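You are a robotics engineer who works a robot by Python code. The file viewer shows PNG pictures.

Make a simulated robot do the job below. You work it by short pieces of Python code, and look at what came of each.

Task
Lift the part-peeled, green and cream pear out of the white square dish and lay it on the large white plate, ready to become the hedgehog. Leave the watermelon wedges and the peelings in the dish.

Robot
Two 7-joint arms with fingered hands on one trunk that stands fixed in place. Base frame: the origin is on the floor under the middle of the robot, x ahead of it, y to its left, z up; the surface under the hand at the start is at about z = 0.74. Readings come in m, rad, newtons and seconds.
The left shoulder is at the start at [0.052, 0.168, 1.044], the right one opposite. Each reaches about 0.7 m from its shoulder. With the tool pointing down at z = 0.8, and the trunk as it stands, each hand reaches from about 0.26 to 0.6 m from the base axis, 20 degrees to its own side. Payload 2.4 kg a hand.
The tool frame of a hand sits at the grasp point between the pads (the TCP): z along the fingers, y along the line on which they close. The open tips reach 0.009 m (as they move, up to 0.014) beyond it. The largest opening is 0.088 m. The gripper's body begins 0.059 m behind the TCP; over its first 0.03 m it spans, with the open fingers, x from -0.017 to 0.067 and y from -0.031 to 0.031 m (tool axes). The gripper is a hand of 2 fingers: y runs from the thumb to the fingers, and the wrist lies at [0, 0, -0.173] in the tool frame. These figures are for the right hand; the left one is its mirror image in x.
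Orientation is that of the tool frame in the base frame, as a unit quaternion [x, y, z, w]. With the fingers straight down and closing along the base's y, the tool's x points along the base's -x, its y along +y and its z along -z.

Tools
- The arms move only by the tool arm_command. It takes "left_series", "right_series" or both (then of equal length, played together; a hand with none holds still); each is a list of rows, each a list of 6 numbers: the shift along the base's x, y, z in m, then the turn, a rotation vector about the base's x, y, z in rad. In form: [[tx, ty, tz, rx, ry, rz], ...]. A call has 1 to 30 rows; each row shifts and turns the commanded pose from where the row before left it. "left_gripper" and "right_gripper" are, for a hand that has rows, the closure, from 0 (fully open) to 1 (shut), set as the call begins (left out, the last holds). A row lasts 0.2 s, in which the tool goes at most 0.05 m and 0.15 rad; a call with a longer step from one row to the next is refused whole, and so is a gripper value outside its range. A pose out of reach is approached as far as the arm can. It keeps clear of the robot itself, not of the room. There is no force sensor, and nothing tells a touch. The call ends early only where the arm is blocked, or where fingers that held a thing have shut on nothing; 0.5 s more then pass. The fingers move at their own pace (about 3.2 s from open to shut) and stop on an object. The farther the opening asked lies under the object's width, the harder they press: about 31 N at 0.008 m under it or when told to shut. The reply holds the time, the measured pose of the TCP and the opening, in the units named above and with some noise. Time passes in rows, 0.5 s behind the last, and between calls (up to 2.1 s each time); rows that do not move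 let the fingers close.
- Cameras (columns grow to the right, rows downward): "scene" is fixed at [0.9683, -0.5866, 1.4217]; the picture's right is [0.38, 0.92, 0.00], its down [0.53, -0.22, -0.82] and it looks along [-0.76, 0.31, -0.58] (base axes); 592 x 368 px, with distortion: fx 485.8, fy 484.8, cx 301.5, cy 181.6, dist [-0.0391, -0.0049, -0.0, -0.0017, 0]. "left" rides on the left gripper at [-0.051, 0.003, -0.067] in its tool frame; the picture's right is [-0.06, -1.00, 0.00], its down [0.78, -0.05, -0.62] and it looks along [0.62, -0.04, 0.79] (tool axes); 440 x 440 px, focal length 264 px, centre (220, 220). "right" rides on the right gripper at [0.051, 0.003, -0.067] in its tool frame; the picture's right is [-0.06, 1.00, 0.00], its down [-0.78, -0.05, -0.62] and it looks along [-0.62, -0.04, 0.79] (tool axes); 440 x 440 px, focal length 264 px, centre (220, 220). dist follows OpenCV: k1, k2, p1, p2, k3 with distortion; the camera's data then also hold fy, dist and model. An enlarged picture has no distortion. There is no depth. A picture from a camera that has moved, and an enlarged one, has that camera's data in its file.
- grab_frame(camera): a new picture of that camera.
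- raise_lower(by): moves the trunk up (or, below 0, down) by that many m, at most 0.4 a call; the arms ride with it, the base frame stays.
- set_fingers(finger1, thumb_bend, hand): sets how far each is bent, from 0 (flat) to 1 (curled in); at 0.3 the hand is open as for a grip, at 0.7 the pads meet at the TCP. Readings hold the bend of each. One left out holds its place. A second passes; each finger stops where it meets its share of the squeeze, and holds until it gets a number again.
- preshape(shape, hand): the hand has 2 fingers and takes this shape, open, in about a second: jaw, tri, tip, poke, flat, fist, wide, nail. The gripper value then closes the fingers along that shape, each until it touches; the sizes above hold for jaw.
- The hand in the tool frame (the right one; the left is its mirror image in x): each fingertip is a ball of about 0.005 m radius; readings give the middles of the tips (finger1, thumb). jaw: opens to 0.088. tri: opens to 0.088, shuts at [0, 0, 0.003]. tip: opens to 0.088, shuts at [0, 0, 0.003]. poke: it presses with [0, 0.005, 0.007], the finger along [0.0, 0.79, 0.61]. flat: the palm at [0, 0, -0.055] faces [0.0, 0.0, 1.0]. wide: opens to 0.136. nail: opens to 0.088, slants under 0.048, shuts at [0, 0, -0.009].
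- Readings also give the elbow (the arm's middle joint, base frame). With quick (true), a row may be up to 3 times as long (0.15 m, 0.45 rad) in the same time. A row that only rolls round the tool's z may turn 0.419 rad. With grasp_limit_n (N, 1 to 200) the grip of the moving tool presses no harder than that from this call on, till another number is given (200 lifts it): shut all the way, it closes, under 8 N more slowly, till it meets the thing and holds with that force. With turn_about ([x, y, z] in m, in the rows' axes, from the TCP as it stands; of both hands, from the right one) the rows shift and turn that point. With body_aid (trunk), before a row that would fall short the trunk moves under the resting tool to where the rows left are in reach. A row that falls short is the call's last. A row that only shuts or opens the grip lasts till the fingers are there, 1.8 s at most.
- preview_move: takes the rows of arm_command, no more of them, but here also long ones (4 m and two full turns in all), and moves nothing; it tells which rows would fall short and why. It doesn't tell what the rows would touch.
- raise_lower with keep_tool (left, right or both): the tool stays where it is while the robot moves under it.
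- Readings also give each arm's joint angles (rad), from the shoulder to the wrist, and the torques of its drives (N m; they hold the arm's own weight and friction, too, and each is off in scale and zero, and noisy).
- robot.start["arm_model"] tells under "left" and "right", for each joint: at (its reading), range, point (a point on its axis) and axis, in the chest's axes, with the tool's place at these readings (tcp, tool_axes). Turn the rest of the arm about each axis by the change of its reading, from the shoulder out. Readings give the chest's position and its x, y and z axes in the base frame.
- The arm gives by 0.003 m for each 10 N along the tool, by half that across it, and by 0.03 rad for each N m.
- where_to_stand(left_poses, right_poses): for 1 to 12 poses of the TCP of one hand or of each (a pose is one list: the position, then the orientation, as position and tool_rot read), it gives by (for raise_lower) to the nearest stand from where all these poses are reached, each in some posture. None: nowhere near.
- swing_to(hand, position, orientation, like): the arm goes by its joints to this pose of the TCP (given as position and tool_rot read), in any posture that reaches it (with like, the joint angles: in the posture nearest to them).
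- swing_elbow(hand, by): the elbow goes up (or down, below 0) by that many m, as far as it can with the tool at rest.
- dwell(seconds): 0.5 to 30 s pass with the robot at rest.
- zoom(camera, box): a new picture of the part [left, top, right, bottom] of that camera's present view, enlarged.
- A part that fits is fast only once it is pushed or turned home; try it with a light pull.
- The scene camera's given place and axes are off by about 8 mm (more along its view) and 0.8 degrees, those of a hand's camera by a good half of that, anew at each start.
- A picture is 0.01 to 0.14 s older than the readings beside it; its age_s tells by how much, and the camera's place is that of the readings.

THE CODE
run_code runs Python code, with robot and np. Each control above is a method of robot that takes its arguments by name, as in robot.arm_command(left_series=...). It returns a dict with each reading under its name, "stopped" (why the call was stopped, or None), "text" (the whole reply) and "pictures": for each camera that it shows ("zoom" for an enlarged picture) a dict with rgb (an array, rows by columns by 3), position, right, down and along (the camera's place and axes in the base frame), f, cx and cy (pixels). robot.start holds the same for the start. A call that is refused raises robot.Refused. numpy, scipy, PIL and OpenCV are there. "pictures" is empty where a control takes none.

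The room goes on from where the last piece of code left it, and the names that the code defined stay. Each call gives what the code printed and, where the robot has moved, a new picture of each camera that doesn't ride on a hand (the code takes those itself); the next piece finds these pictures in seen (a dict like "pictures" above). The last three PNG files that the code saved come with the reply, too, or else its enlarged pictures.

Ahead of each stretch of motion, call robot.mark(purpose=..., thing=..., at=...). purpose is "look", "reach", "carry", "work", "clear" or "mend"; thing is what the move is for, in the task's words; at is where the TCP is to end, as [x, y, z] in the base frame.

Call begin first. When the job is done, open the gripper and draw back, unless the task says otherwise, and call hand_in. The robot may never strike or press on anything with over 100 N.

Request:
begin()

```text
The code runs in /workdir/runs/start0.
time: 0.0
left_position: [0.3582, -0.0143, 1.1367]
left_tool_rot: [-0.001, 1.0, 0.001, 0.0]
left_finger_gap: 0.0881
left_shape: jaw
left_bend: [0.3, 0.3]
left_fingertips: [[0.0003, 0.049, 0.0029], [-0.0001, -0.0498, 0.003]]
left_joint angles: [2.257, 0.195, -1.314, 1.34, 2.068, -2.009, 2.901]
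left_joint torques: [7.15, 1.51, 2.67, -1.33, 0.06, 0.03, 0.07]
left_elbow: [0.2789, 0.1926, 1.197]
right_position: [0.2231, -0.2788, 1.0239]
right_tool_rot: [-0.001, 1.0, 0.0, 0.0]
right_finger_gap: 0.0878
right_shape: jaw
right_bend: [0.3, 0.3]
right_fingertips: [[-0.0006, 0.0485, 0.0028], [0.0, -0.0489, 0.0029]]
right_joint angles: [0.691, 2.051, -0.063, 2.344, 2.236, -1.644, -0.929]
right_joint torques: [0.9, 5.22, 2.4, -1.44, 0.03, -0.01, 0.03]
right_elbow: [0.0099, -0.4108, 1.1625]
trunk travel left (down, up): [-0.275, 0.575]
chest position: [0.0353, -0.0009, 1.0466]
chest axes: [[0.9912, 0.0002, -0.1326], [0.0, 1.0, 0.0014], [0.1326, -0.0014, 0.9912]]
at 0 s; pictures: scene
```

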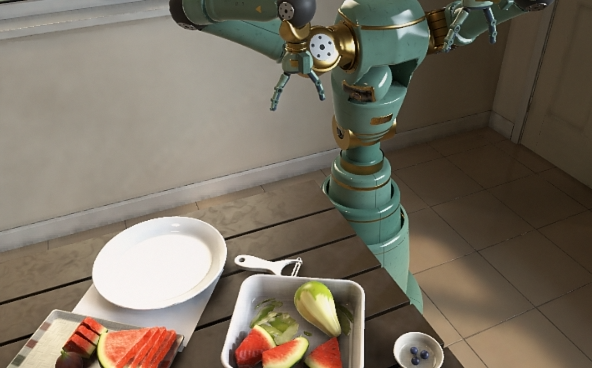

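```python
from PIL import Image
import json
print({k:(v if k not in('pictures','text') else None) for k,v in robot.start.items()})
def save(p,name,s=1):
    im=Image.fromarray(np.asarray(p['rgb']).astype(np.uint8))
    if s!=1: im=im.resize((int(im.width*s),int(im.height*s)),Image.LANCZOS)
    im.save(name)
def meta(p): return {k:v for k,v in p.items() if k!='rgb'}
z=robot.zoom(camera='scene',box=[210,240,390,368]); Z0=z['pictures']['zoom']; print(meta(Z0),Z0['rgb'].shape); save(Z0,'z0.png')
L0=robot.grab_frame(camera='left')['pictures']['left']; save(L0,'l0.png',2); print(meta(L0))
R0=robot.grab_frame(camera='right')['pictures']['right']; save(R0,'r0.png',2); print(meta(R0))
S0=robot.start['pictures']['scene']; print(meta(S0))
```

```text
{'stopped': None, 'text': None, 'time': 0.0, 'left_position': [0.3582, -0.0143, 1.1367], 'left_tool_rot': [-0.001, 1.0, 0.001, 0.0], 'left_finger_gap': 0.0881, 'left_shape': 'jaw', 'left_bend': [0.3, 0.3], 'left_fingertips': [[0.0003, 0.049, 0.0029], [-0.0001, -0.0498, 0.003]], 'left_joint angles': [2.257, 0.195, -1.314, 1.34, 2.068, -2.009, 2.901], 'left_joint torques': [7.15, 1.51, 2.67, -1.33, 0.06, 0.03, 0.07], 'left_elbow': [0.2789, 0.1926, 1.197], 'right_position': [0.2231, -0.2788, 1.0239], 'right_tool_rot': [-0.001, 1.0, 0.0, 0.0], 'right_finger_gap': 0.0878, 'right_shape': 'jaw', 'right_bend': [0.3, 0.3], 'right_fingertips': [[-0.0006, 0.0485, 0.0028], [0.0, -0.0489, 0.0029]], 'right_joint angles': [0.691, 2.051, -0.063, 2.344, 2.236, -1.644, -0.929], 'right_joint torques': [0.9, 5.22, 2.4, -1.44, 0.03, -0.01, 0.03], 'right_elbow': [0.0099, -0.4108, 1.1625], 'trunk travel left (down, up)': [-0.275, 0.575], 'chest position': [0.0353, -0.0009, 1.0466], 'chest axes': [[0.9912, 0.0002, -0.1326], [0.0, 1.0, 0.0014], [0.1326, -0.0014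, 0.9912]], 'pictures': None, 'arm_model': {'left': {'at': [2.25758, 0.19565, -1.31423, 1.33989, 2.06734, -2.00957, 2.90144], 'range': [[-1.15192, 2.96706], [-0.40143, 2.56563], [-2.56563, 2.56563], [0.03491, 2.51327], [-2.86234, 2.86234], [-2.00713, 2.00713], [-3.00197, 3.00197]], 'point': [[0.0171, 0.1052, 0.0], [0.0171, 0.1693, -0.0001], [0.0785, 0.1851, 0.0505], [0.2213, 0.1959, 0.1772], [0.2542, 0.137, 0.228], [0.2808, -0.0122, 0.3045], [0.2882, -0.0122, 0.25]], 'axis': [[-0.0002, -1.0, 0.0014], [-0.6362, 0.0012, 0.7715], [-0.7569, -0.195, -0.6238], [0.6534, -0.2501, -0.7146], [-0.1571, 0.8786, -0.4511], [-0.9624, -0.2386, -0.1297], [-0.1338, 0.0013, 0.991]], 'slides': [False, False, False, False, False, False, False], 'tcp': [0.304, -0.0124, 0.133], 'tool_axes': [[-0.991, -0.0007, -0.1338], [-0.0005, 1.0, -0.0014], [0.1338, -0.0013, -0.991]]}, 'right': {'at': [0.69167, 2.04989, -0.06301, 2.34328, 2.23646, -1.64462, -0.92886], 'range': [[-1.15192, 2.96706], [-0.40143, 2.56563], [-2.56563, 2.56563], [0.03491, 2.51327], [-2.86234, 2.86234], [-2.00713, 2.00713], [-3.00197, 3.00197]], 'point': [[0.017, -0.1023, 0.0002], [0.017, -0.1664, 0.0003], [-0.0069, -0.2383, 0.0292], [-0.0407, -0.407, 0.1128], [0.0312, -0.3771, 0.1455], [0.1637, -0.2755, 0.1758], [0.1711, -0.2757, 0.1213]], 'axis': [[-0.0002, -1.0, 0.0014], [-0.7684, -0.0007, -0.6399], [-0.2952, -0.8869, 0.3555], [-0.5182, 0.4612, 0.7202], [0.7809, 0.5986, 0.1786], [0.5944, -0.7999, 0.0824], [0.134, -0.0025, -0.991]], 'slides': [False, False, False, False, False, False, False], 'tcp': [0.1869, -0.276, 0.0043], 'tool_axes': [[-0.991, -0.0016, -0.134], [-0.0013, 1.0, -0.0027], [0.134, -0.0025, -0.991]]}}}
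{'position': array([ 0.9683, -0.5866,  1.4217]), 'right': array([0.3802, 0.9249, 0.    ]), 'down': array([ 0.5331, -0.2191, -0.8172]), 'along': array([-0.7558,  0.3106, -0.5764]), 'f': 1397.1, 'cx': 299.6, 'cy': -168.4, 'age_s': 0.037} (373, 592, 3)
{'position': array([ 0.4079, -0.0121,  1.2041]), 'right': array([ 0.0637, -0.9979, -0.    ]), 'down': array([-0.783, -0.05 ,  0.62 ]), 'along': array([-0.6188, -0.0395, -0.7846]), 'f': 263.7, 'cx': 220.0, 'cy': 220.0, 'age_s': 0.027}
{'position': array([ 0.1732, -0.2755,  1.0919]), 'right': array([ 6.120e-02,  9.981e-01, -8.000e-04]), 'down': array([ 0.784 , -0.0476,  0.6188]), 'along': array([ 0.6177, -0.0385, -0.7855]), 'f': 263.7, 'cx': 220.0, 'cy': 220.0, 'age_s': 0.033}
{'position': array([ 0.9683, -0.5866,  1.4217]), 'right': array([0.3802, 0.9249, 0.    ]), 'down': array([ 0.5331, -0.2191, -0.8172]), 'along': array([-0.7558,  0.3106, -0.5764]), 'f': 485.8, 'cx': 301.5, 'cy': 181.6, 'fy': 484.8, 'dist': array([-0.0391, -0.0049, -0.    , -0.0017,  0.    ]), 'model': 'radial', 'age_s': 0.037}
at 0 s; pictures: z0.png, l0.png, r0.png
```

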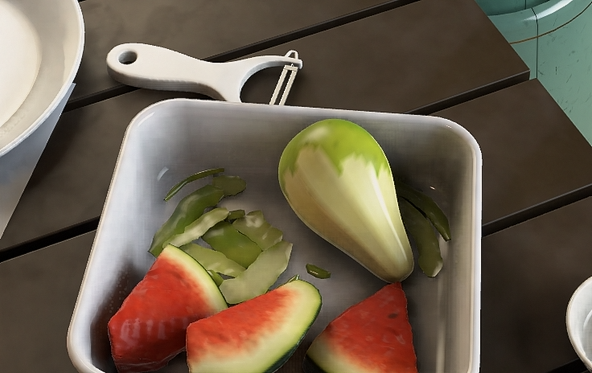

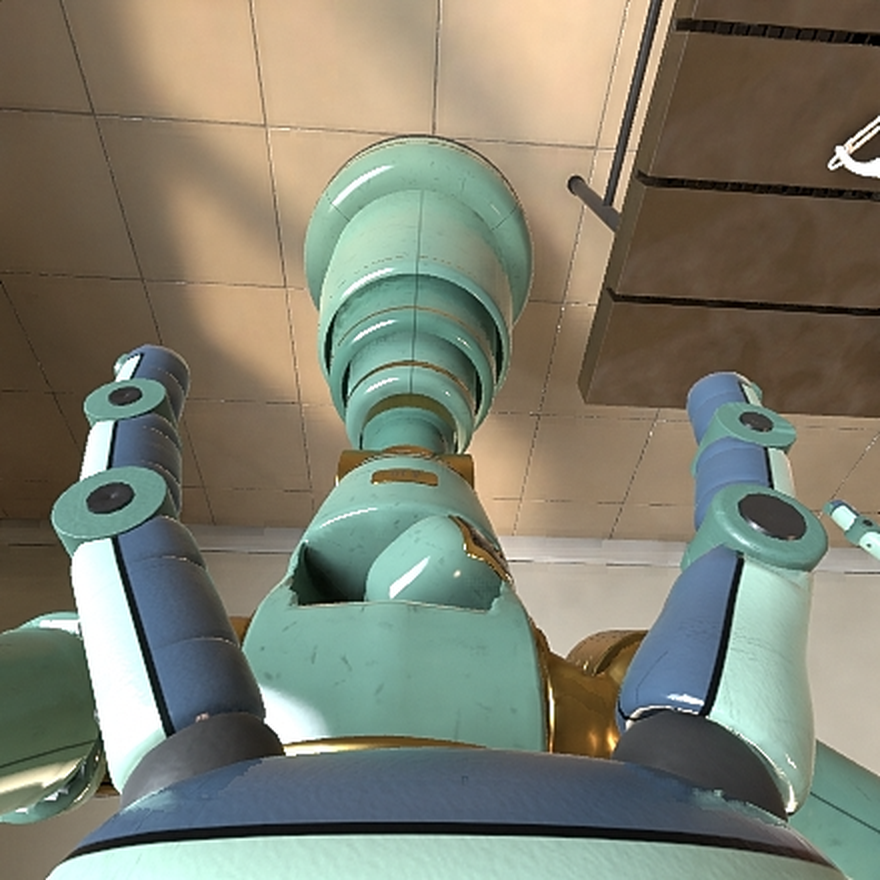

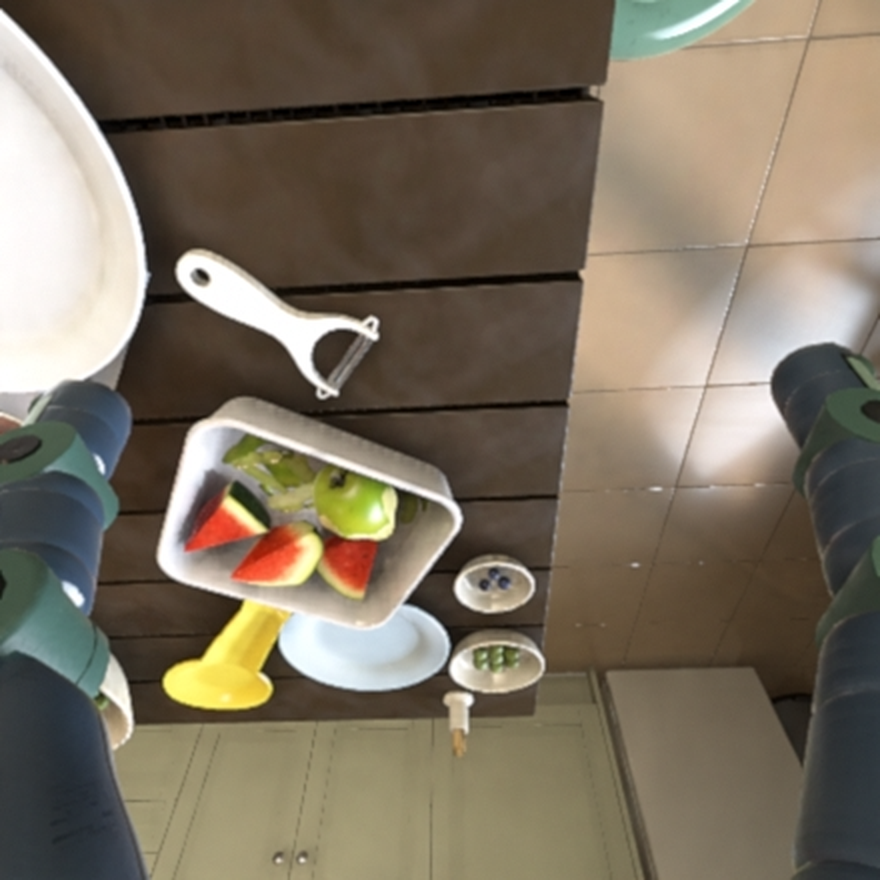

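```python
Z1=robot.zoom(camera='right',box=[70,180,240,330])['pictures']['zoom']; save(Z1,'z1.png',2); print(meta(Z1),Z1['rgb'].shape)
Z2=robot.zoom(camera='scene',box=[270,270,370,350])['pictures']['zoom']; save(Z2,'z2.png',2); print(meta(Z2),Z2['rgb'].shape)
Z3=robot.zoom(camera='scene',box=[60,200,260,340])['pictures']['zoom']; save(Z3,'z3.png',2); print(meta(Z3),Z3['rgb'].shape)
```

```text
{'position': array([ 0.1732, -0.2755,  1.0919]), 'right': array([ 6.120e-02,  9.981e-01, -8.000e-04]), 'down': array([ 0.784 , -0.0476,  0.6188]), 'along': array([ 0.6177, -0.0385, -0.7855]), 'f': 682.4, 'cx': 388.2, 'cy': 129.4, 'age_s': 0.033} (440, 440, 3)
{'position': array([ 0.9683, -0.5866,  1.4217]), 'right': array([0.3802, 0.9249, 0.    ]), 'down': array([ 0.5331, -0.2191, -0.8172]), 'along': array([-0.7558,  0.3106, -0.5764]), 'f': 2236.5, 'cx': 209.4, 'cy': -408.5, 'age_s': 0.037} (373, 592, 3)
{'position': array([ 0.9683, -0.5866,  1.4217]), 'right': array([0.3802, 0.9249, 0.    ]), 'down': array([ 0.5331, -0.2191, -0.8172]), 'along': array([-0.7558,  0.3106, -0.5764]), 'f': 1272.9, 'cx': 670.4, 'cy': -48.4, 'age_s': 0.037} (373, 592, 3)
at 0 s; pictures: z1.png, z2.png, z3.png
```

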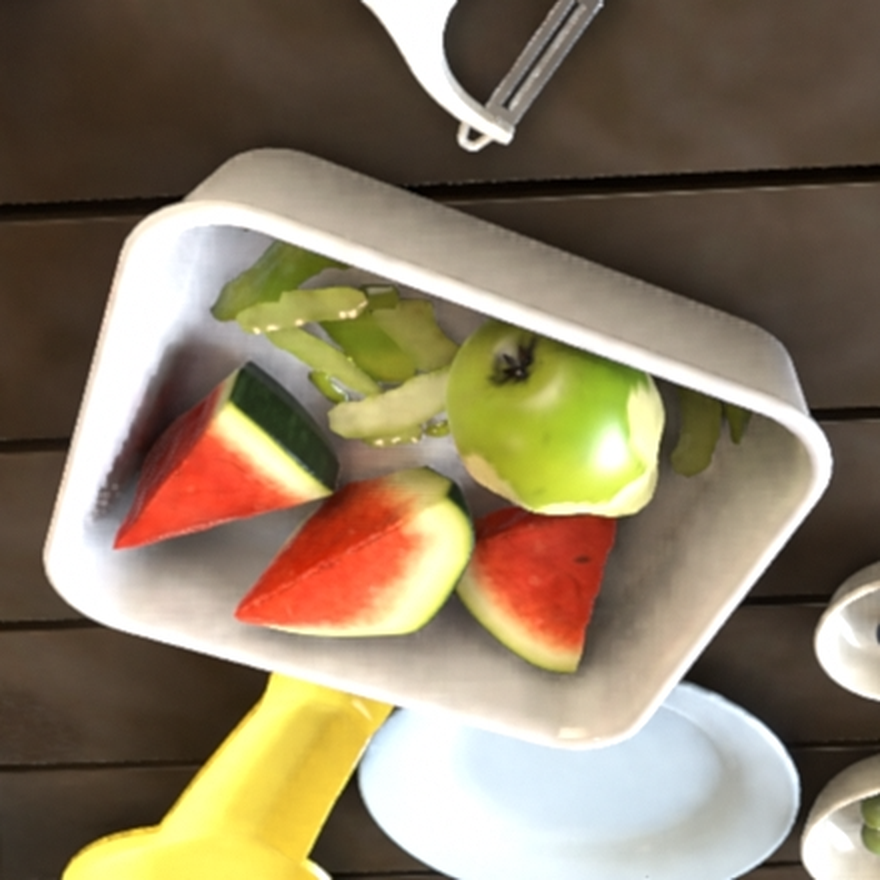

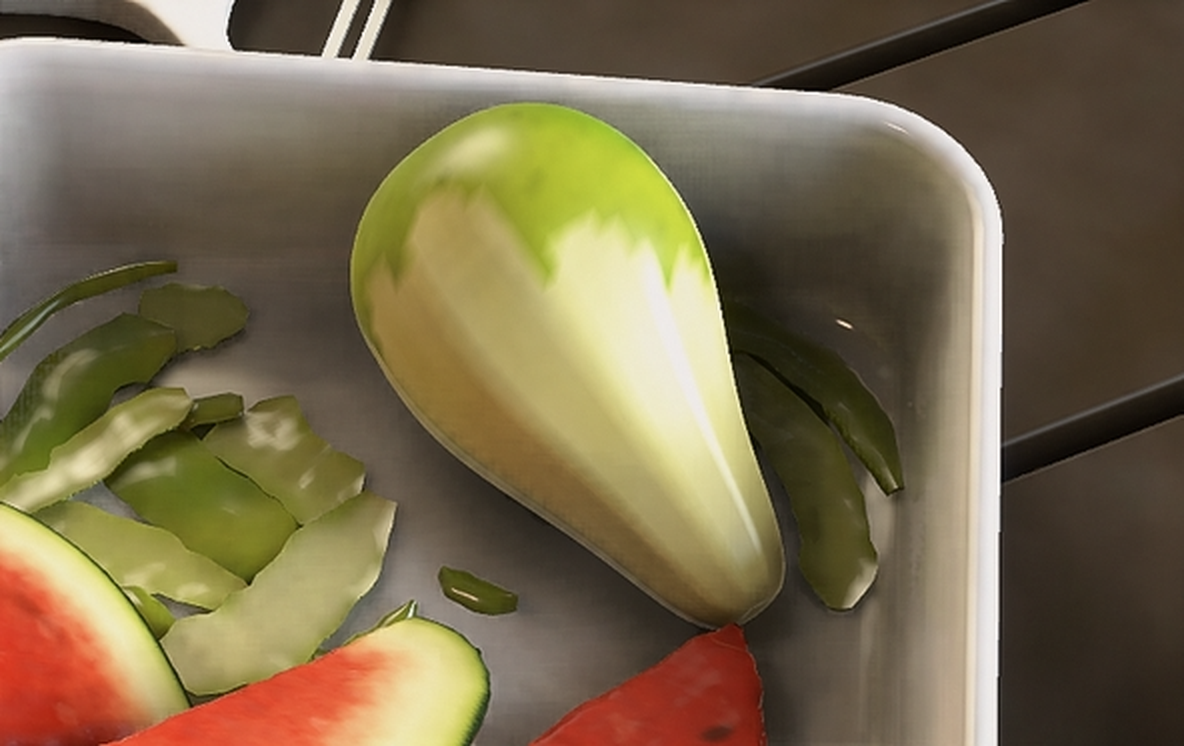

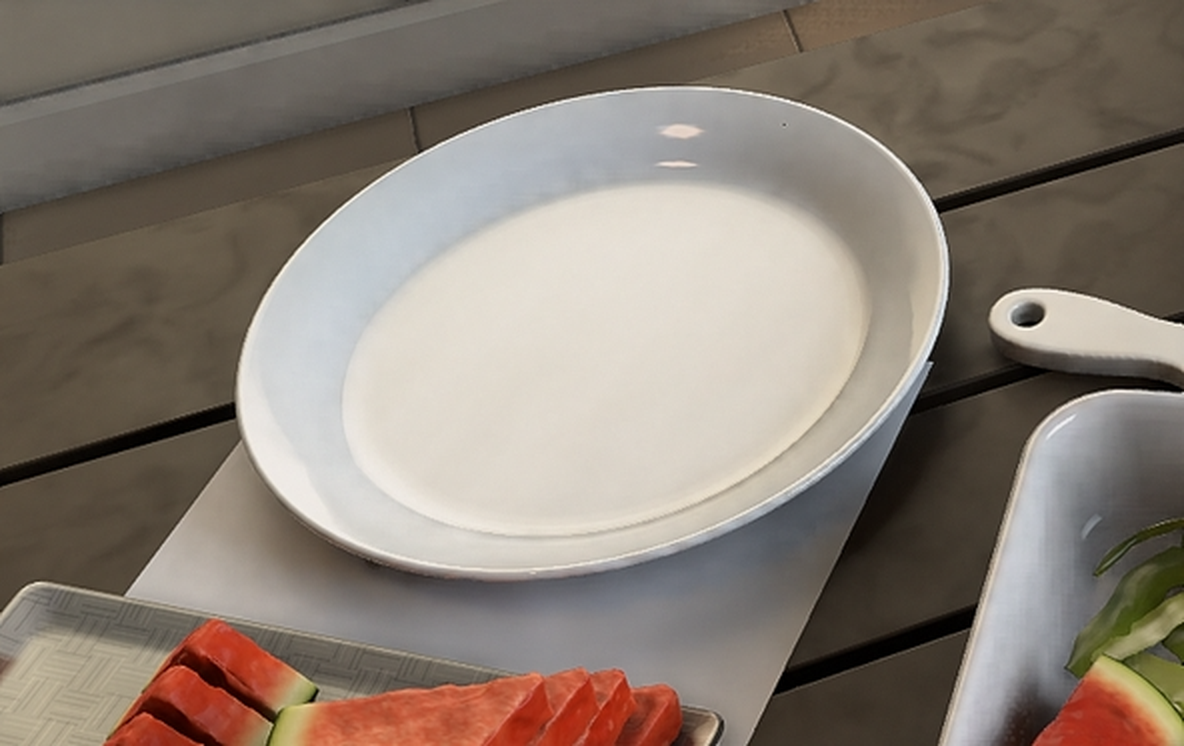

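```python
import cv2
def ray(p,u,v,s=1):
    u=(u+0.5)/s-0.5 if False else u/s; v=v/s
    if 'dist' in p:
        K=np.array([[p['f'],0,p['cx']],[0,p['fy'],p['cy']],[0,0,1]])
        x,y=cv2.undistortPoints(np.array([[[u,v]]],float),K,np.array(p['dist'],float))[0,0]
    else: x,y=(u-p['cx'])/p['f'],(v-p['cy'])/p['f']
    d=np.array(p['along'])+x*np.array(p['right'])+y*np.array(p['down'])
    return np.array(p['position']),d/np.linalg.norm(d)
def atz(r,z): o,d=r; return o+d*(z-o[2])/d[2]
def tri(*rs):
    A=np.zeros((3,3));b=np.zeros(3)
    for o,d in rs:
        M=np.eye(3)-np.outer(d,d);A+=M;b+=M@o
    x=np.linalg.solve(A,b)
    return x.round(4),[round(float(np.linalg.norm(np.cross(x-o,d))),4) for o,d in rs]
def proj(p,X,s=1):
    d=np.array(X)-p['position']; z=d@p['along']
    return np.stack([(p['cx']+p['f']*(d@p['right'])/z)*s,(p['cy']+p['f']*(d@p['down'])/z)*s],-1)
np.set_printoptions(precision=4,suppress=True)
print('peeler hole',tri(ray(Z3,1027,314,2),ray(R0,200,275,2)))
print('peeler tip',tri(ray(Z0,292,53),ray(R0,372,319,2)))
print('pear bulb',tri(ray(Z2,535,280,2),ray(Z1,553,418,2)))
print('melon tip',tri(ray(Z0,188,325),ray(Z1,238,612,2)))
print('melon1 corner',tri(ray(Z0,168,245),ray(Z1,248,362,2)))
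print('peel end',tri(ray(Z2,845,608,2),ray(Z1,690,475,2)))
print('peel2 end',tri(ray(Z2,895,492,2),ray(Z1,737,442,2)))
print('peel3 end',tri(ray(Z2,185,690,2),ray(Z1,332,428,2)))
print('bit',tri(ray(Z2,478,592,2),ray(Z1,436,430,2)))
for z in (0.78,0.79,0.80,0.81):
    print(z)
    print(' scene',[atz(ray(Z0,*q),z)[:2] for q in [(175,99),(440,117),(481,160),(480,360),(128,130),(68,340)]])
    print(' right',[atz(ray(Z1,*q,2),z)[:2] for q in [(230,203),(790,405),(825,490),(650,715),(122,250),(45,550),(100,620),(560,747)]])
for z in (0.75,0.77):
    print(z,[atz(ray(Z3,*q,2),z)[:2] for q in [(237,400),(948,260),(690,87),(520,580),(605,360)]])
```

```text
peeler hole (array([ 0.2925, -0.4371,  0.7557]), [0.0026, 0.0026])
peeler tip (array([ 0.3305, -0.3314,  0.7536]), [0.0012, 0.0012])
pear bulb (array([ 0.4686, -0.3608,  0.7915]), [0.0022, 0.0022])
melon tip (array([ 0.5401, -0.4762,  0.8047]), [0.0036, 0.0036])
melon1 corner (array([ 0.4606, -0.4616,  0.7677]), [0.0021, 0.0021])
peel end (array([ 0.5321, -0.3272,  0.7582]), [0.0014, 0.0014])
peel2 end (array([ 0.5145, -0.3087,  0.7604]), [0.0018, 0.0018])
peel3 end (array([ 0.5018, -0.4444,  0.7585]), [0.0051, 0.0051])
bit (array([ 0.5033, -0.3989,  0.764 ]), [0.0136, 0.0136])
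0.78
 scene [array([ 0.3661, -0.4236]), array([ 0.4428, -0.2769]), array([ 0.4831, -0.27  ]), array([ 0.6023, -0.335 ]), array([ 0.3798, -0.4582]), array([ 0.5094, -0.5296])]
 right [array([ 0.3891, -0.4433]), array([ 0.4778, -0.2901]), array([ 0.5181, -0.2806]), array([ 0.6444, -0.3547]), array([ 0.4038, -0.4798]), array([ 0.5325, -0.5542]), array([ 0.5722, -0.5495]), array([ 0.6645, -0.3937])]
0.79
 scene [array([ 0.3755, -0.4261]), array([ 0.451 , -0.2817]), array([ 0.4906, -0.2749]), array([ 0.608 , -0.3389]), array([ 0.389 , -0.4602]), array([ 0.5166, -0.5305])]
 right [array([ 0.3822, -0.438 ]), array([ 0.468 , -0.2896]), array([ 0.507 , -0.2804]), array([ 0.6293, -0.3521]), array([ 0.3964, -0.4732]), array([ 0.5209, -0.5453]), array([ 0.5594, -0.5407]), array([ 0.6487, -0.3899])]
0.8
 scene [array([ 0.3849, -0.4287]), array([ 0.4592, -0.2865]), array([ 0.4982, -0.2798]), array([ 0.6137, -0.3429]), array([ 0.3982, -0.4622]), array([ 0.5237, -0.5314])]
 right [array([ 0.3753, -0.4326]), array([ 0.4582, -0.2892]), array([ 0.496 , -0.2802]), array([ 0.6142, -0.3496]), array([ 0.389 , -0.4667]), array([ 0.5094, -0.5363]), array([ 0.5466, -0.5319]), array([ 0.633 , -0.3861])]
0.81
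 scene [array([ 0.3943, -0.4312]), array([ 0.4674, -0.2913]), array([ 0.5057, -0.2848]), array([ 0.6194, -0.3468]), array([ 0.4074, -0.4642]), array([ 0.5309, -0.5323])]
 right [array([ 0.3684, -0.4272]), array([ 0.4485, -0.2887]), array([ 0.4849, -0.2801]), array([ 0.5991, -0.347 ]), array([ 0.3816, -0.4601]), array([ 0.4979, -0.5274]), array([ 0.5338, -0.5231]), array([ 0.6172, -0.3823])]
0.75 [array([ 0.2229, -0.7082]), array([ 0.2491, -0.4532]), array([ 0.1073, -0.5249]), array([ 0.3448, -0.6254]), array([ 0.2529, -0.5829])]
0.77 [array([ 0.2451, -0.7045]), array([ 0.2706, -0.4572]), array([ 0.1329, -0.5268]), array([ 0.3634, -0.6242]), array([ 0.2742, -0.583 ])]
at 0 s; pictures: none, as the robot has not moved
```

```python
from scipy.optimize import least_squares
from scipy.spatial.transform import Rotation as Rot
for z in (0.76,0.77,0.78): print('neck',z,atz(ray(Z2,715,570,2),z))
for z in (0.78,0.785,0.79): print('bulb',z,atz(ray(Z2,535,280,2),z),atz(ray(Z1,553,418,2),z))
o,d=ray(Z1,513,362,2); c=np.array([0.4686,-0.3608,0.7915])
t=(c-o)@d; h=np.linalg.norm(o+t*d-c); print('calyx',o+d*(t-np.sqrt(0.030**2-h*h)))
rim=[(237,400),(948,260),(690,87),(520,580),(300,245),(420,153),(560,102),(830,115),(920,190),(920,380),(800,490),(660,555),(380,560),(280,495)]
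def fitcirc(P):
    f=lambda q:np.hypot(P[:,0]-q[0],P[:,1]-q[1])-q[2]
    r=least_squares(f,[P[:,0].mean(),P[:,1].mean(),0.1]); return r.x,np.abs(r.fun).max()
for z in (0.76,0.77,0.78):
    print(z,fitcirc(np.array([atz(ray(Z3,*q,2),z) for q in rim])), fitcirc(np.array([atz(ray(R0,*q,2),z) for q in [(2,10),(60,75),(105,138),(135,210),(147,275),(135,330),(95,375),(20,391)]])))
r=robot.preview_move(right_series=[[0.245,-0.082,-0.124,0,0,0.1],[0,0,-0.12,0,0,0],[0,0,0.09,0,0,0],[-0.215,-0.22,0,0,0,-0.5],[0,0,-0.09,0,0,0]]); print(r['text'])
```

```text
neck 0.76 [ 0.5175 -0.3443  0.76  ]
neck 0.77 [ 0.5243 -0.3479  0.77  ]
neck 0.78 [ 0.5311 -0.3516  0.78  ]
bulb 0.78 [ 0.4601 -0.3546  0.78  ] [ 0.479  -0.3662  0.78  ]
bulb 0.785 [ 0.4641 -0.3564  0.785 ] [ 0.4741 -0.3648  0.785 ]
bulb 0.79 [ 0.468  -0.3582  0.79  ] [ 0.4692 -0.3633  0.79  ]
calyx [ 0.4402 -0.3697  0.7954]
0.76 (array([ 0.2352, -0.5794,  0.1265]), np.float64(0.0014622807890929124)) (array([ 0.2364, -0.5944,  0.133 ]), np.float64(0.0008237914260416646))
0.77 (array([ 0.2463, -0.5796,  0.1246]), np.float64(0.001440181940943086)) (array([ 0.2345, -0.5848,  0.129 ]), np.float64(0.0007989709554994673))
0.78 (array([ 0.2574, -0.5797,  0.1227]), np.float64(0.0014180830927555815)) (array([ 0.2326, -0.5751,  0.125 ]), np.float64(0.0007741504843745695))
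every row is in reach
right fingertips at the last pose, as now bent (base frame): [[0.272, -0.535, 0.777], [0.234, -0.625, 0.778]]
at 0 s; pictures: scene
```

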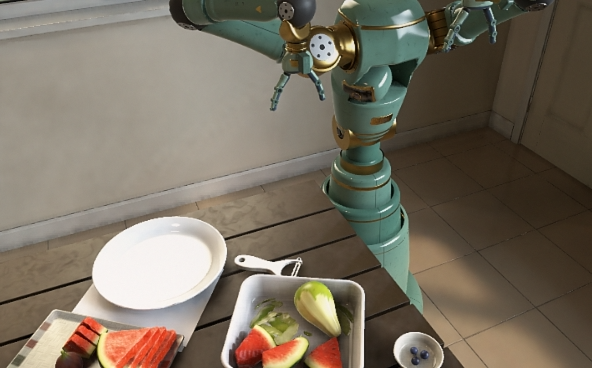

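```python
cur={'p':np.array(robot.start['right_position']),'yaw':0.0}
def ease(n):
    t=np.linspace(0,1,n+1); return 0.5-0.5*np.cos(np.pi*t)
def show(r):
    print({k:r[k] for k in ('stopped','time','right_position','right_tool_rot','right_finger_gap','right_bend','right_fingertips','right_joint angles','right_joint torques','right_elbow')})
def go(p,yaw,n,**kw):
    p=np.array(p,float); s=np.diff(ease(n))
    rows=[[*((p-cur['p'])*a).tolist(),0,0,float((yaw-cur['yaw'])*a)] for a in s]
    r=robot.arm_command(right_series=rows,**kw); cur['p']=p; cur['yaw']=yaw; show(r); return r
tgt=[0.470,-0.361,0.885]
robot.mark(purpose='reach',thing='part-peeled pear',at=tgt)
r=go(tgt,0.16,11,right_gripper=0)
R1=robot.grab_frame(camera='right')['pictures']['right']; save(R1,'r1.png',2); print(meta(R1))
Z4=robot.zoom(camera='scene',box=[220,190,400,368])['pictures']['zoom']; save(Z4,'z4.png',2)
```

```text
{'stopped': None, 'time': 3.5, 'right_position': [0.4691, -0.3613, 0.8866], 'right_tool_rot': [-0.081, 0.997, 0.001, 0.0], 'right_finger_gap': 0.0878, 'right_bend': [0.3, 0.3], 'right_fingertips': [[-0.0006, 0.0485, 0.0028], [0.0004, -0.0492, 0.0026]], 'right_joint angles': [-0.836, 2.314, 0.524, 1.237, 2.169, -1.21, -1.646], 'right_joint torques': [8.65, 3.35, 2.37, -1.3, -0.04, -0.01, 0.02], 'right_elbow': [0.225, -0.3559, 1.1339]}
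{'position': array([ 0.42  , -0.366 ,  0.9542]), 'right': array([-0.0963,  0.9954,  0.0039]), 'down': array([0.782 , 0.0732, 0.6189]), 'along': array([ 0.6158,  0.0627, -0.7854]), 'f': 263.7, 'cx': 220.0, 'cy': 220.0, 'age_s': 0.026}
at 3 s; pictures: scene, r1.png, z4.png
```

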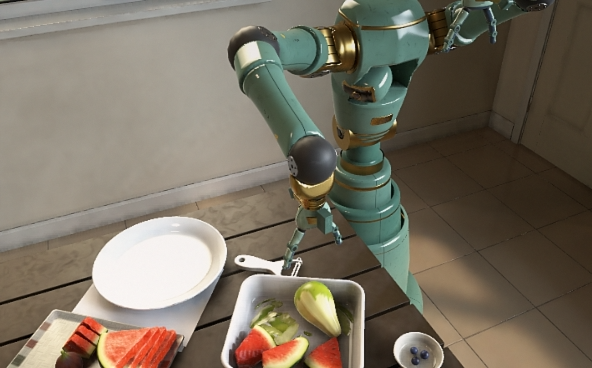

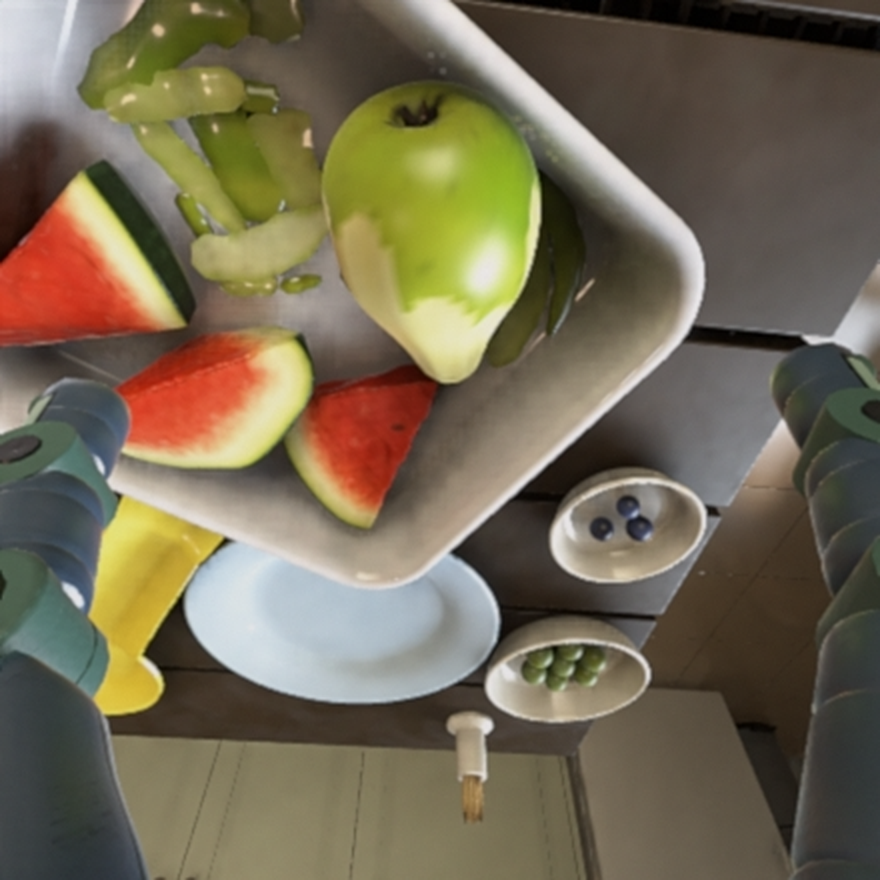

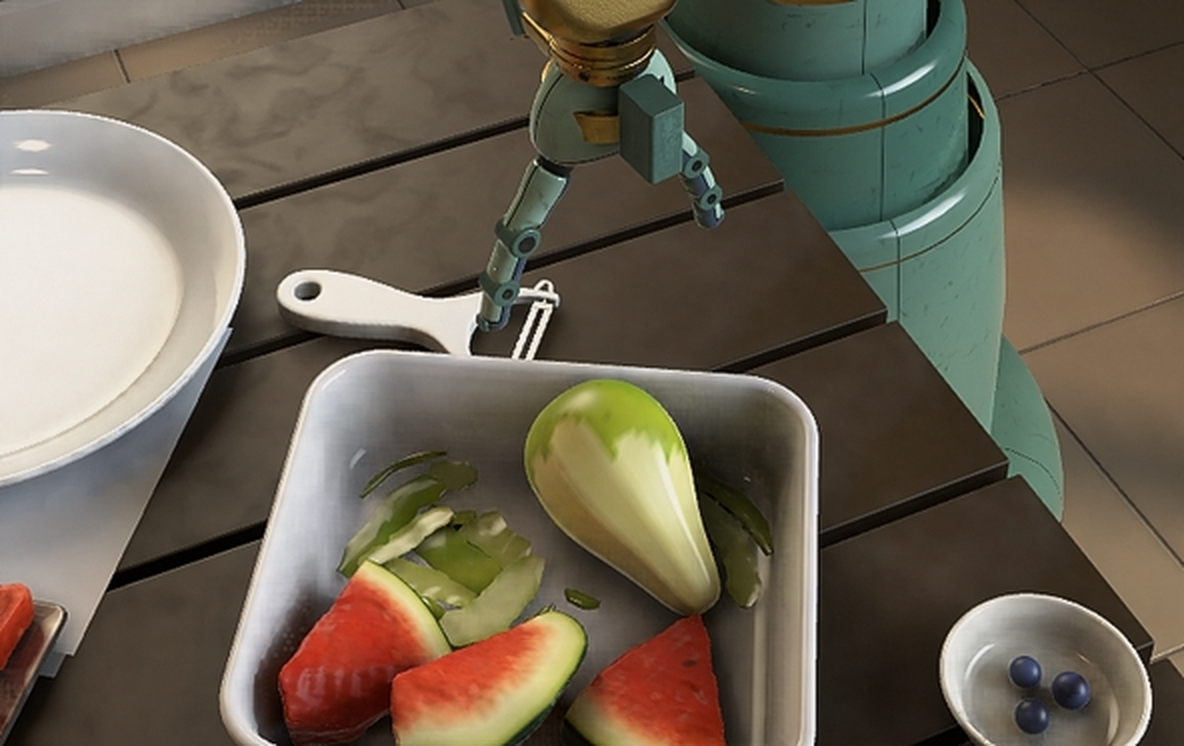

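```python
Z5=robot.zoom(camera='right',box=[120,0,360,240])['pictures']['zoom']; save(Z5,'z5.png',2); print(meta(Z5))
Z6=robot.zoom(camera='scene',box=[270,200,360,280])['pictures']['zoom']; save(Z6,'z6.png',2)
r1=r
Rt=Rot.from_quat(r['right_tool_rot']).as_matrix()
tips=np.array(r['right_position'])+np.array(r['right_fingertips'])@Rt.T
print(tips, proj(Z6,tips,2), proj(R1,tips,2))
print('calyx',tri(ray(Z1,513,362,2),ray(R1,416,116,2)))
print('melon1 corner',tri(ray(R1,104,160,2),ray(Z1,248,362,2)))
print('melon1 corner2',tri(ray(R1,187,325,2),ray(Z1,333,493,2)))
print('melon3 corner',tri(ray(R1,371,527,2),ray(Z1,576,671,2)))
print('peel2',tri(ray(R1,552,336,2),ray(Z1,737,442,2)),tri(ray(R1,552,336,2),ray(Z2,895,492,2)))
print('bit',tri(ray(R1,300,284,2),ray(Z1,438,430,2)),tri(ray(R1,300,284,2),ray(Z2,478,592,2)))
print('bulb',tri(ray(R1,431,195,2),ray(Z1,553,418,2)),tri(ray(R1,431,195,2),ray(Z2,535,280,2)))
for a,b,c in [((628,506),(492,574),(1025,671)),((640,528),(503,582),(1071,690)),((601,528),(484,585),(1032,716))]:
    print('berry',tri(ray(R1,*a,2),ray(R0,*b,2)),tri(ray(R1,*a,2),ray(Z4,*c,2)))
```

```text
{'position': array([ 0.42  , -0.366 ,  0.9542]), 'right': array([-0.0963,  0.9954,  0.0039]), 'down': array([0.782 , 0.0732, 0.6189]), 'along': array([ 0.6158,  0.0627, -0.7854]), 'f': 483.4, 'cx': 183.3, 'cy': 403.3, 'age_s': 0.026}
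[[ 0.4619 -0.3133  0.8839]
 [ 0.4766 -0.4099  0.8839]] [[814.7505 464.5223]
 [321.6157 677.9178]] [[741.0493 396.7127]
 [141.4564 425.3617]]
calyx (array([ 0.439 , -0.3695,  0.7967]), [0.0002, 0.0002])
melon1 corner (array([ 0.4647, -0.4684,  0.7632]), [0.0018, 0.0018])
melon1 corner2 (array([ 0.5158, -0.4495,  0.7743]), [0.0005, 0.0005])
melon3 corner (array([ 0.6143, -0.3799,  0.7792]), [0.0005, 0.0005])
peel2 (array([ 0.5147, -0.3103,  0.7594]), [0.0001, 0.0001]) (array([ 0.5148, -0.3087,  0.7602]), [0.0017, 0.0017])
bit (array([ 0.5018, -0.4115,  0.7603]), [0.0008, 0.0008]) (array([ 0.5046, -0.3981,  0.7663]), [0.0123, 0.0123])
bulb (array([ 0.4572, -0.3622,  0.8011]), [0.0023, 0.0023]) (array([ 0.4619, -0.3601,  0.7836]), [0.0043, 0.0043])
berry (array([ 0.6039, -0.2505,  0.763 ]), [0.0, 0.0]) (array([ 0.6035, -0.2479,  0.7647]), [0.0032, 0.0032])
berry (array([ 0.619 , -0.2391,  0.7626]), [0.0006, 0.0006]) (array([ 0.6178, -0.2371,  0.7659]), [0.0031, 0.0031])
berry (array([ 0.6234, -0.2585,  0.7612]), [0.0002, 0.0002]) (array([ 0.621 , -0.2566,  0.7648]), [0.0035, 0.0035])
at 3 s; pictures: z5.png, z6.png
```

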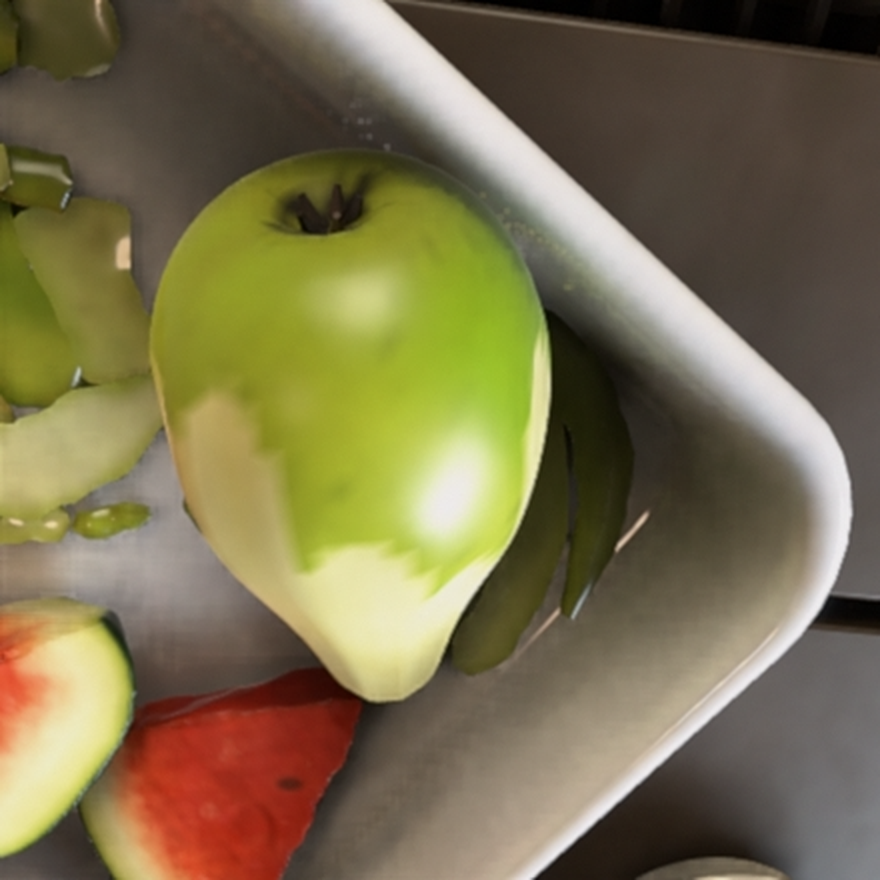

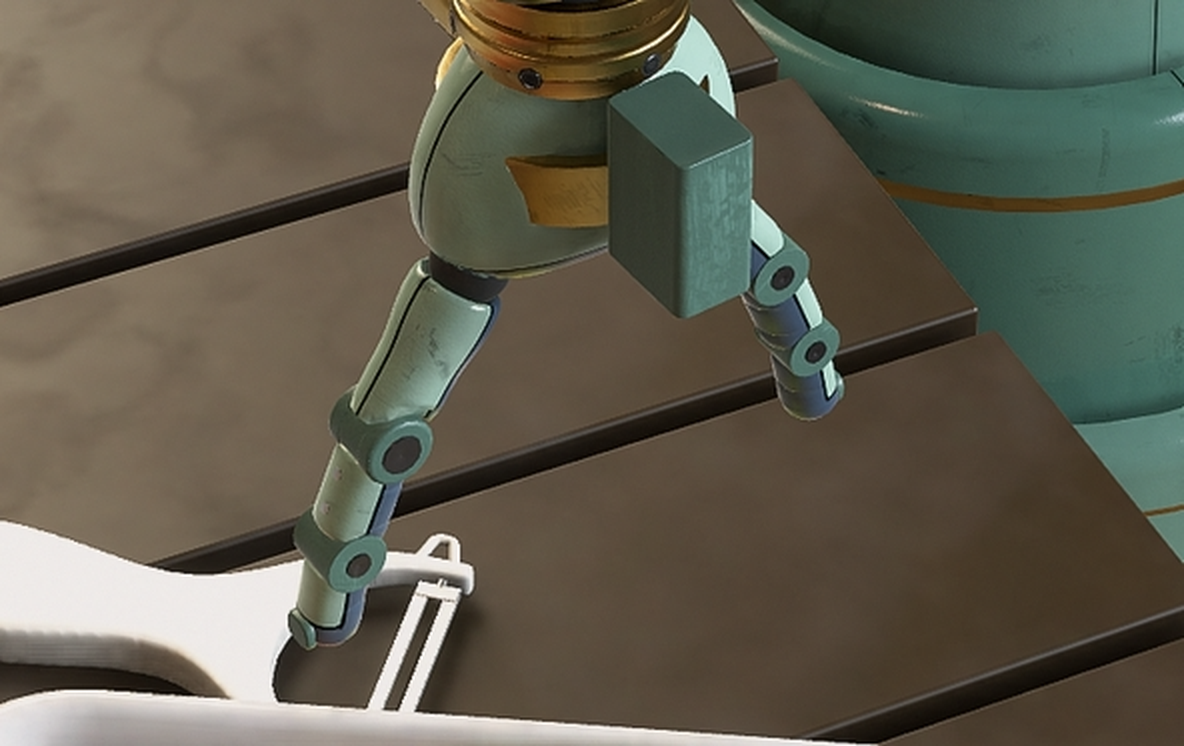

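```python
from PIL import ImageDraw
def tipsw(r,h):
    return np.array(r[h+'_position'])+np.array(r[h+'_fingertips'])@Rot.from_quat(r[h+'_tool_rot']).as_matrix().T
Z7=robot.zoom(camera='scene',box=[425,0,520,62])['pictures']['zoom']; save(Z7,'z7.png',2); print(proj(Z7,tipsw(r1,'left'),2))
im=Image.fromarray(S0['rgb']).crop((255,60,345,125)).resize((900,650),Image.BICUBIC); im.save('s0c.png'); print((proj(S0,tipsw(robot.start,'right'))-[255,60])*10)
Za=robot.zoom(camera='right',box=[0,160,100,260])['pictures']['zoom']; Zb=robot.zoom(camera='right',box=[340,150,440,250])['pictures']['zoom']
Image.fromarray(np.hstack([Za['rgb'],Zb['rgb']])).resize((1320,660)).save('zt.png')
```

```text
[[935.0245 588.2834]
 [376.7943 685.7447]]
[[714.2831 422.6765]
 [221.5175 513.3639]]
at 3 s; pictures: z7.png, s0c.png, zt.png
```

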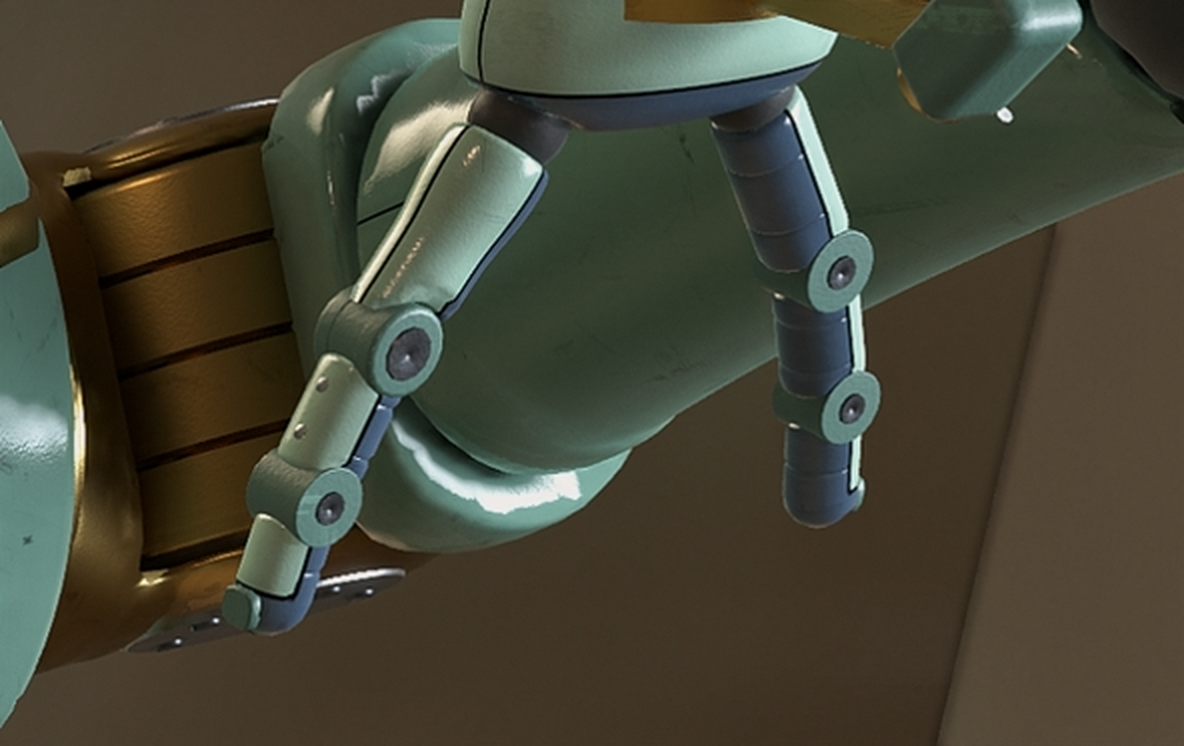

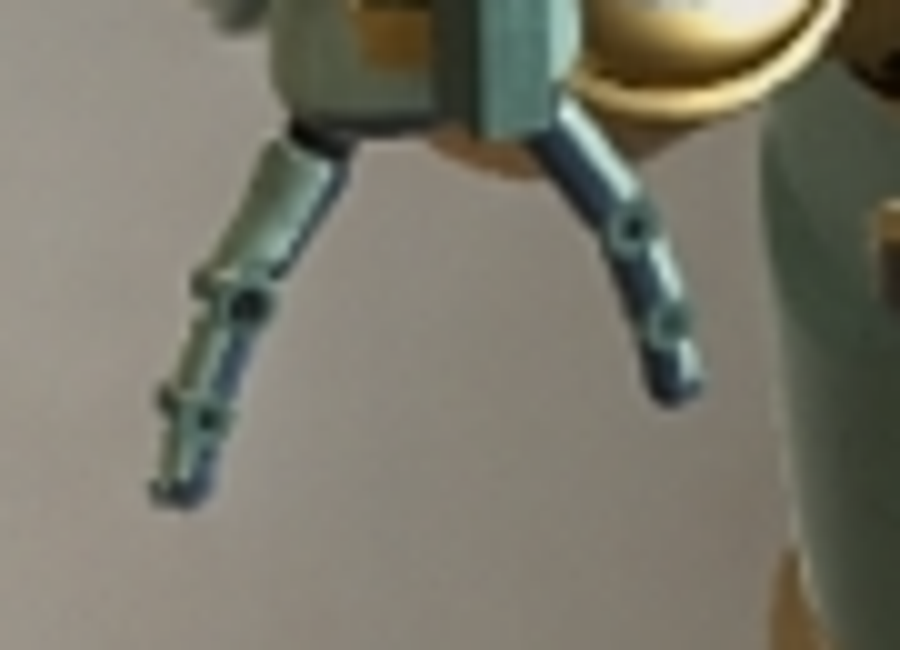

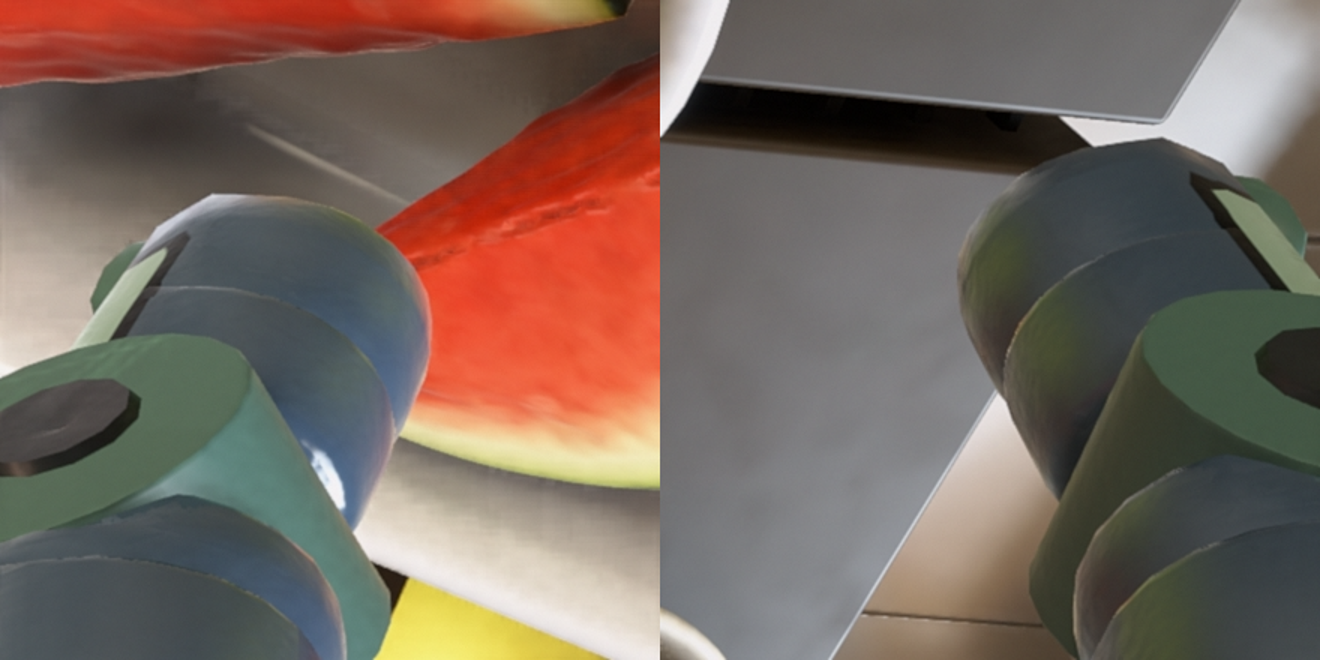

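```python
def corr(p,e):
    q=dict(p); M=np.stack([p['right'],p['down'],p['along']],1)
    q['position']=p['position']+M@e[:3]; M2=M@Rot.from_rotvec(e[3:]).as_matrix()
    q['right'],q['down'],q['along']=M2.T; return q
isS=lambda p: abs(p['position'][0]-0.9683)<1e-3
known=[(Z6,tipsw(r1,'right'),[(808,393),(328,620)],2),(Z7,tipsw(r1,'left'),[(818,493),(275,600)],2),
       (S0,tipsw(robot.start,'right'),[(255+67.3,60+38.5),(255+18.6,60+48.6)],1),(R1,tipsw(r1,'right'),[(820,386),(85,421)],2)]
M_=[[(Z3,1027,314,2),(R0,200,275,2)],[(Z0,292,53,1),(R0,372,319,2)],
 [(Z1,513,362,2),(R1,416,116,2)],[(R1,187,325,2),(Z1,333,493,2)],[(R1,371,527,2),(Z1,576,671,2)],
 [(Z5,572,617,2),(Z1,737,442,2),(Z2,895,492,2)],[(R1,84,172,2),(Z1,228,398,2)][:0],
 [(R1,628,506,2),(R0,492,574,2),(Z4,1025,671,2)],[(R1,640,528,2),(R0,503,582,2),(Z4,1071,690,2)],[(R1,601,528,2),(R0,484,585,2),(Z4,1032,716,2)],
 [(Z5,470,673,2),(Z1,690,475,2),(Z2,845,608,2)],[(R0,581,279,2),(Z4,782,190,2)],[(R0,568,405,2),(Z4,895,322,2)]]
M_=[m for m in M_ if m]
def angres(p,X,u,v,s):
    o,d=ray(p,u,v,s); w=X-o; return np.cross(d,w)
X0=np.array([tri(*[ray(*o) for o in m])[0] for m in M_]); print(X0)
sig=np.array([.006,.006,.012,.01,.01,.01,.0035,.0035,.008,.006,.006,.006])
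def res(x):
    out=[x[:12]/sig]; C=lambda p: corr(p,x[:6] if isS(p) else x[6:12])
    for p,T,uv,s in known:
        for X,(u,v) in zip(T,uv): out.append(angres(C(p),X,u,v,s)/0.001)
    for m,X in zip(M_,x[12:].reshape(-1,3)):
        for p,u,v,s in m: out.append(angres(C(p),X,u,v,s)/0.001)
    return np.concatenate(out)
sol=least_squares(res,np.r_[np.zeros(12),X0.ravel()],loss='soft_l1',x_scale=0.01)
E=sol.x[:12]; print(E); print(sol.x[12:].reshape(-1,3)); print(np.linalg.norm(sol.fun[12:].reshape(-1,3),axis=1).round(1))
C=lambda p: corr(p,E[:6] if isS(p) else E[6:12])
```

```text
[[ 0.2925 -0.4371  0.7557]
 [ 0.3305 -0.3314  0.7536]
 [ 0.439  -0.3695  0.7967]
 [ 0.5158 -0.4495  0.7743]
 [ 0.6143 -0.3799  0.7792]
 [ 0.5147 -0.3092  0.7602]
 [ 0.6032 -0.2489  0.7646]
 [ 0.6172 -0.2378  0.7651]
 [ 0.6206 -0.2573  0.7645]
 [ 0.5323 -0.3282  0.758 ]
 [ 0.311  -0.1921  0.7502]
 [ 0.4129 -0.1895  0.7509]]
[-0.0003  0.0073 -0.0137 -0.0014  0.0045  0.0289 -0.0016 -0.      0.0153
 -0.0015  0.0006 -0.0047]
[[ 0.2994 -0.4388  0.7514]
 [ 0.338  -0.3339  0.7465]
 [ 0.4485 -0.3708  0.7861]
 [ 0.5254 -0.4502  0.7639]
 [ 0.6198 -0.3799  0.7714]
 [ 0.5232 -0.312   0.7495]
 [ 0.6132 -0.2512  0.7516]
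 [ 0.6276 -0.2401  0.7517]
 [ 0.6308 -0.2597  0.7514]
 [ 0.5408 -0.3311  0.7474]
 [ 0.3201 -0.1942  0.7398]
 [ 0.4225 -0.1917  0.7386]]
[0.4 0.7 0.7 0.5 1.3 0.4 0.3 0.5 0.1 0.1 0.3 0.3 0.2 0.2 0.  0.  0.4 0.4
 0.7 0.2 0.7 0.4 0.6 0.5 0.4 0.7 0.3 0.4 0.2 0.3 0.3 1.  1.2 0.9 0.9 0.5
 0.5]
at 3 s; pictures: none, as the robot has not moved
```

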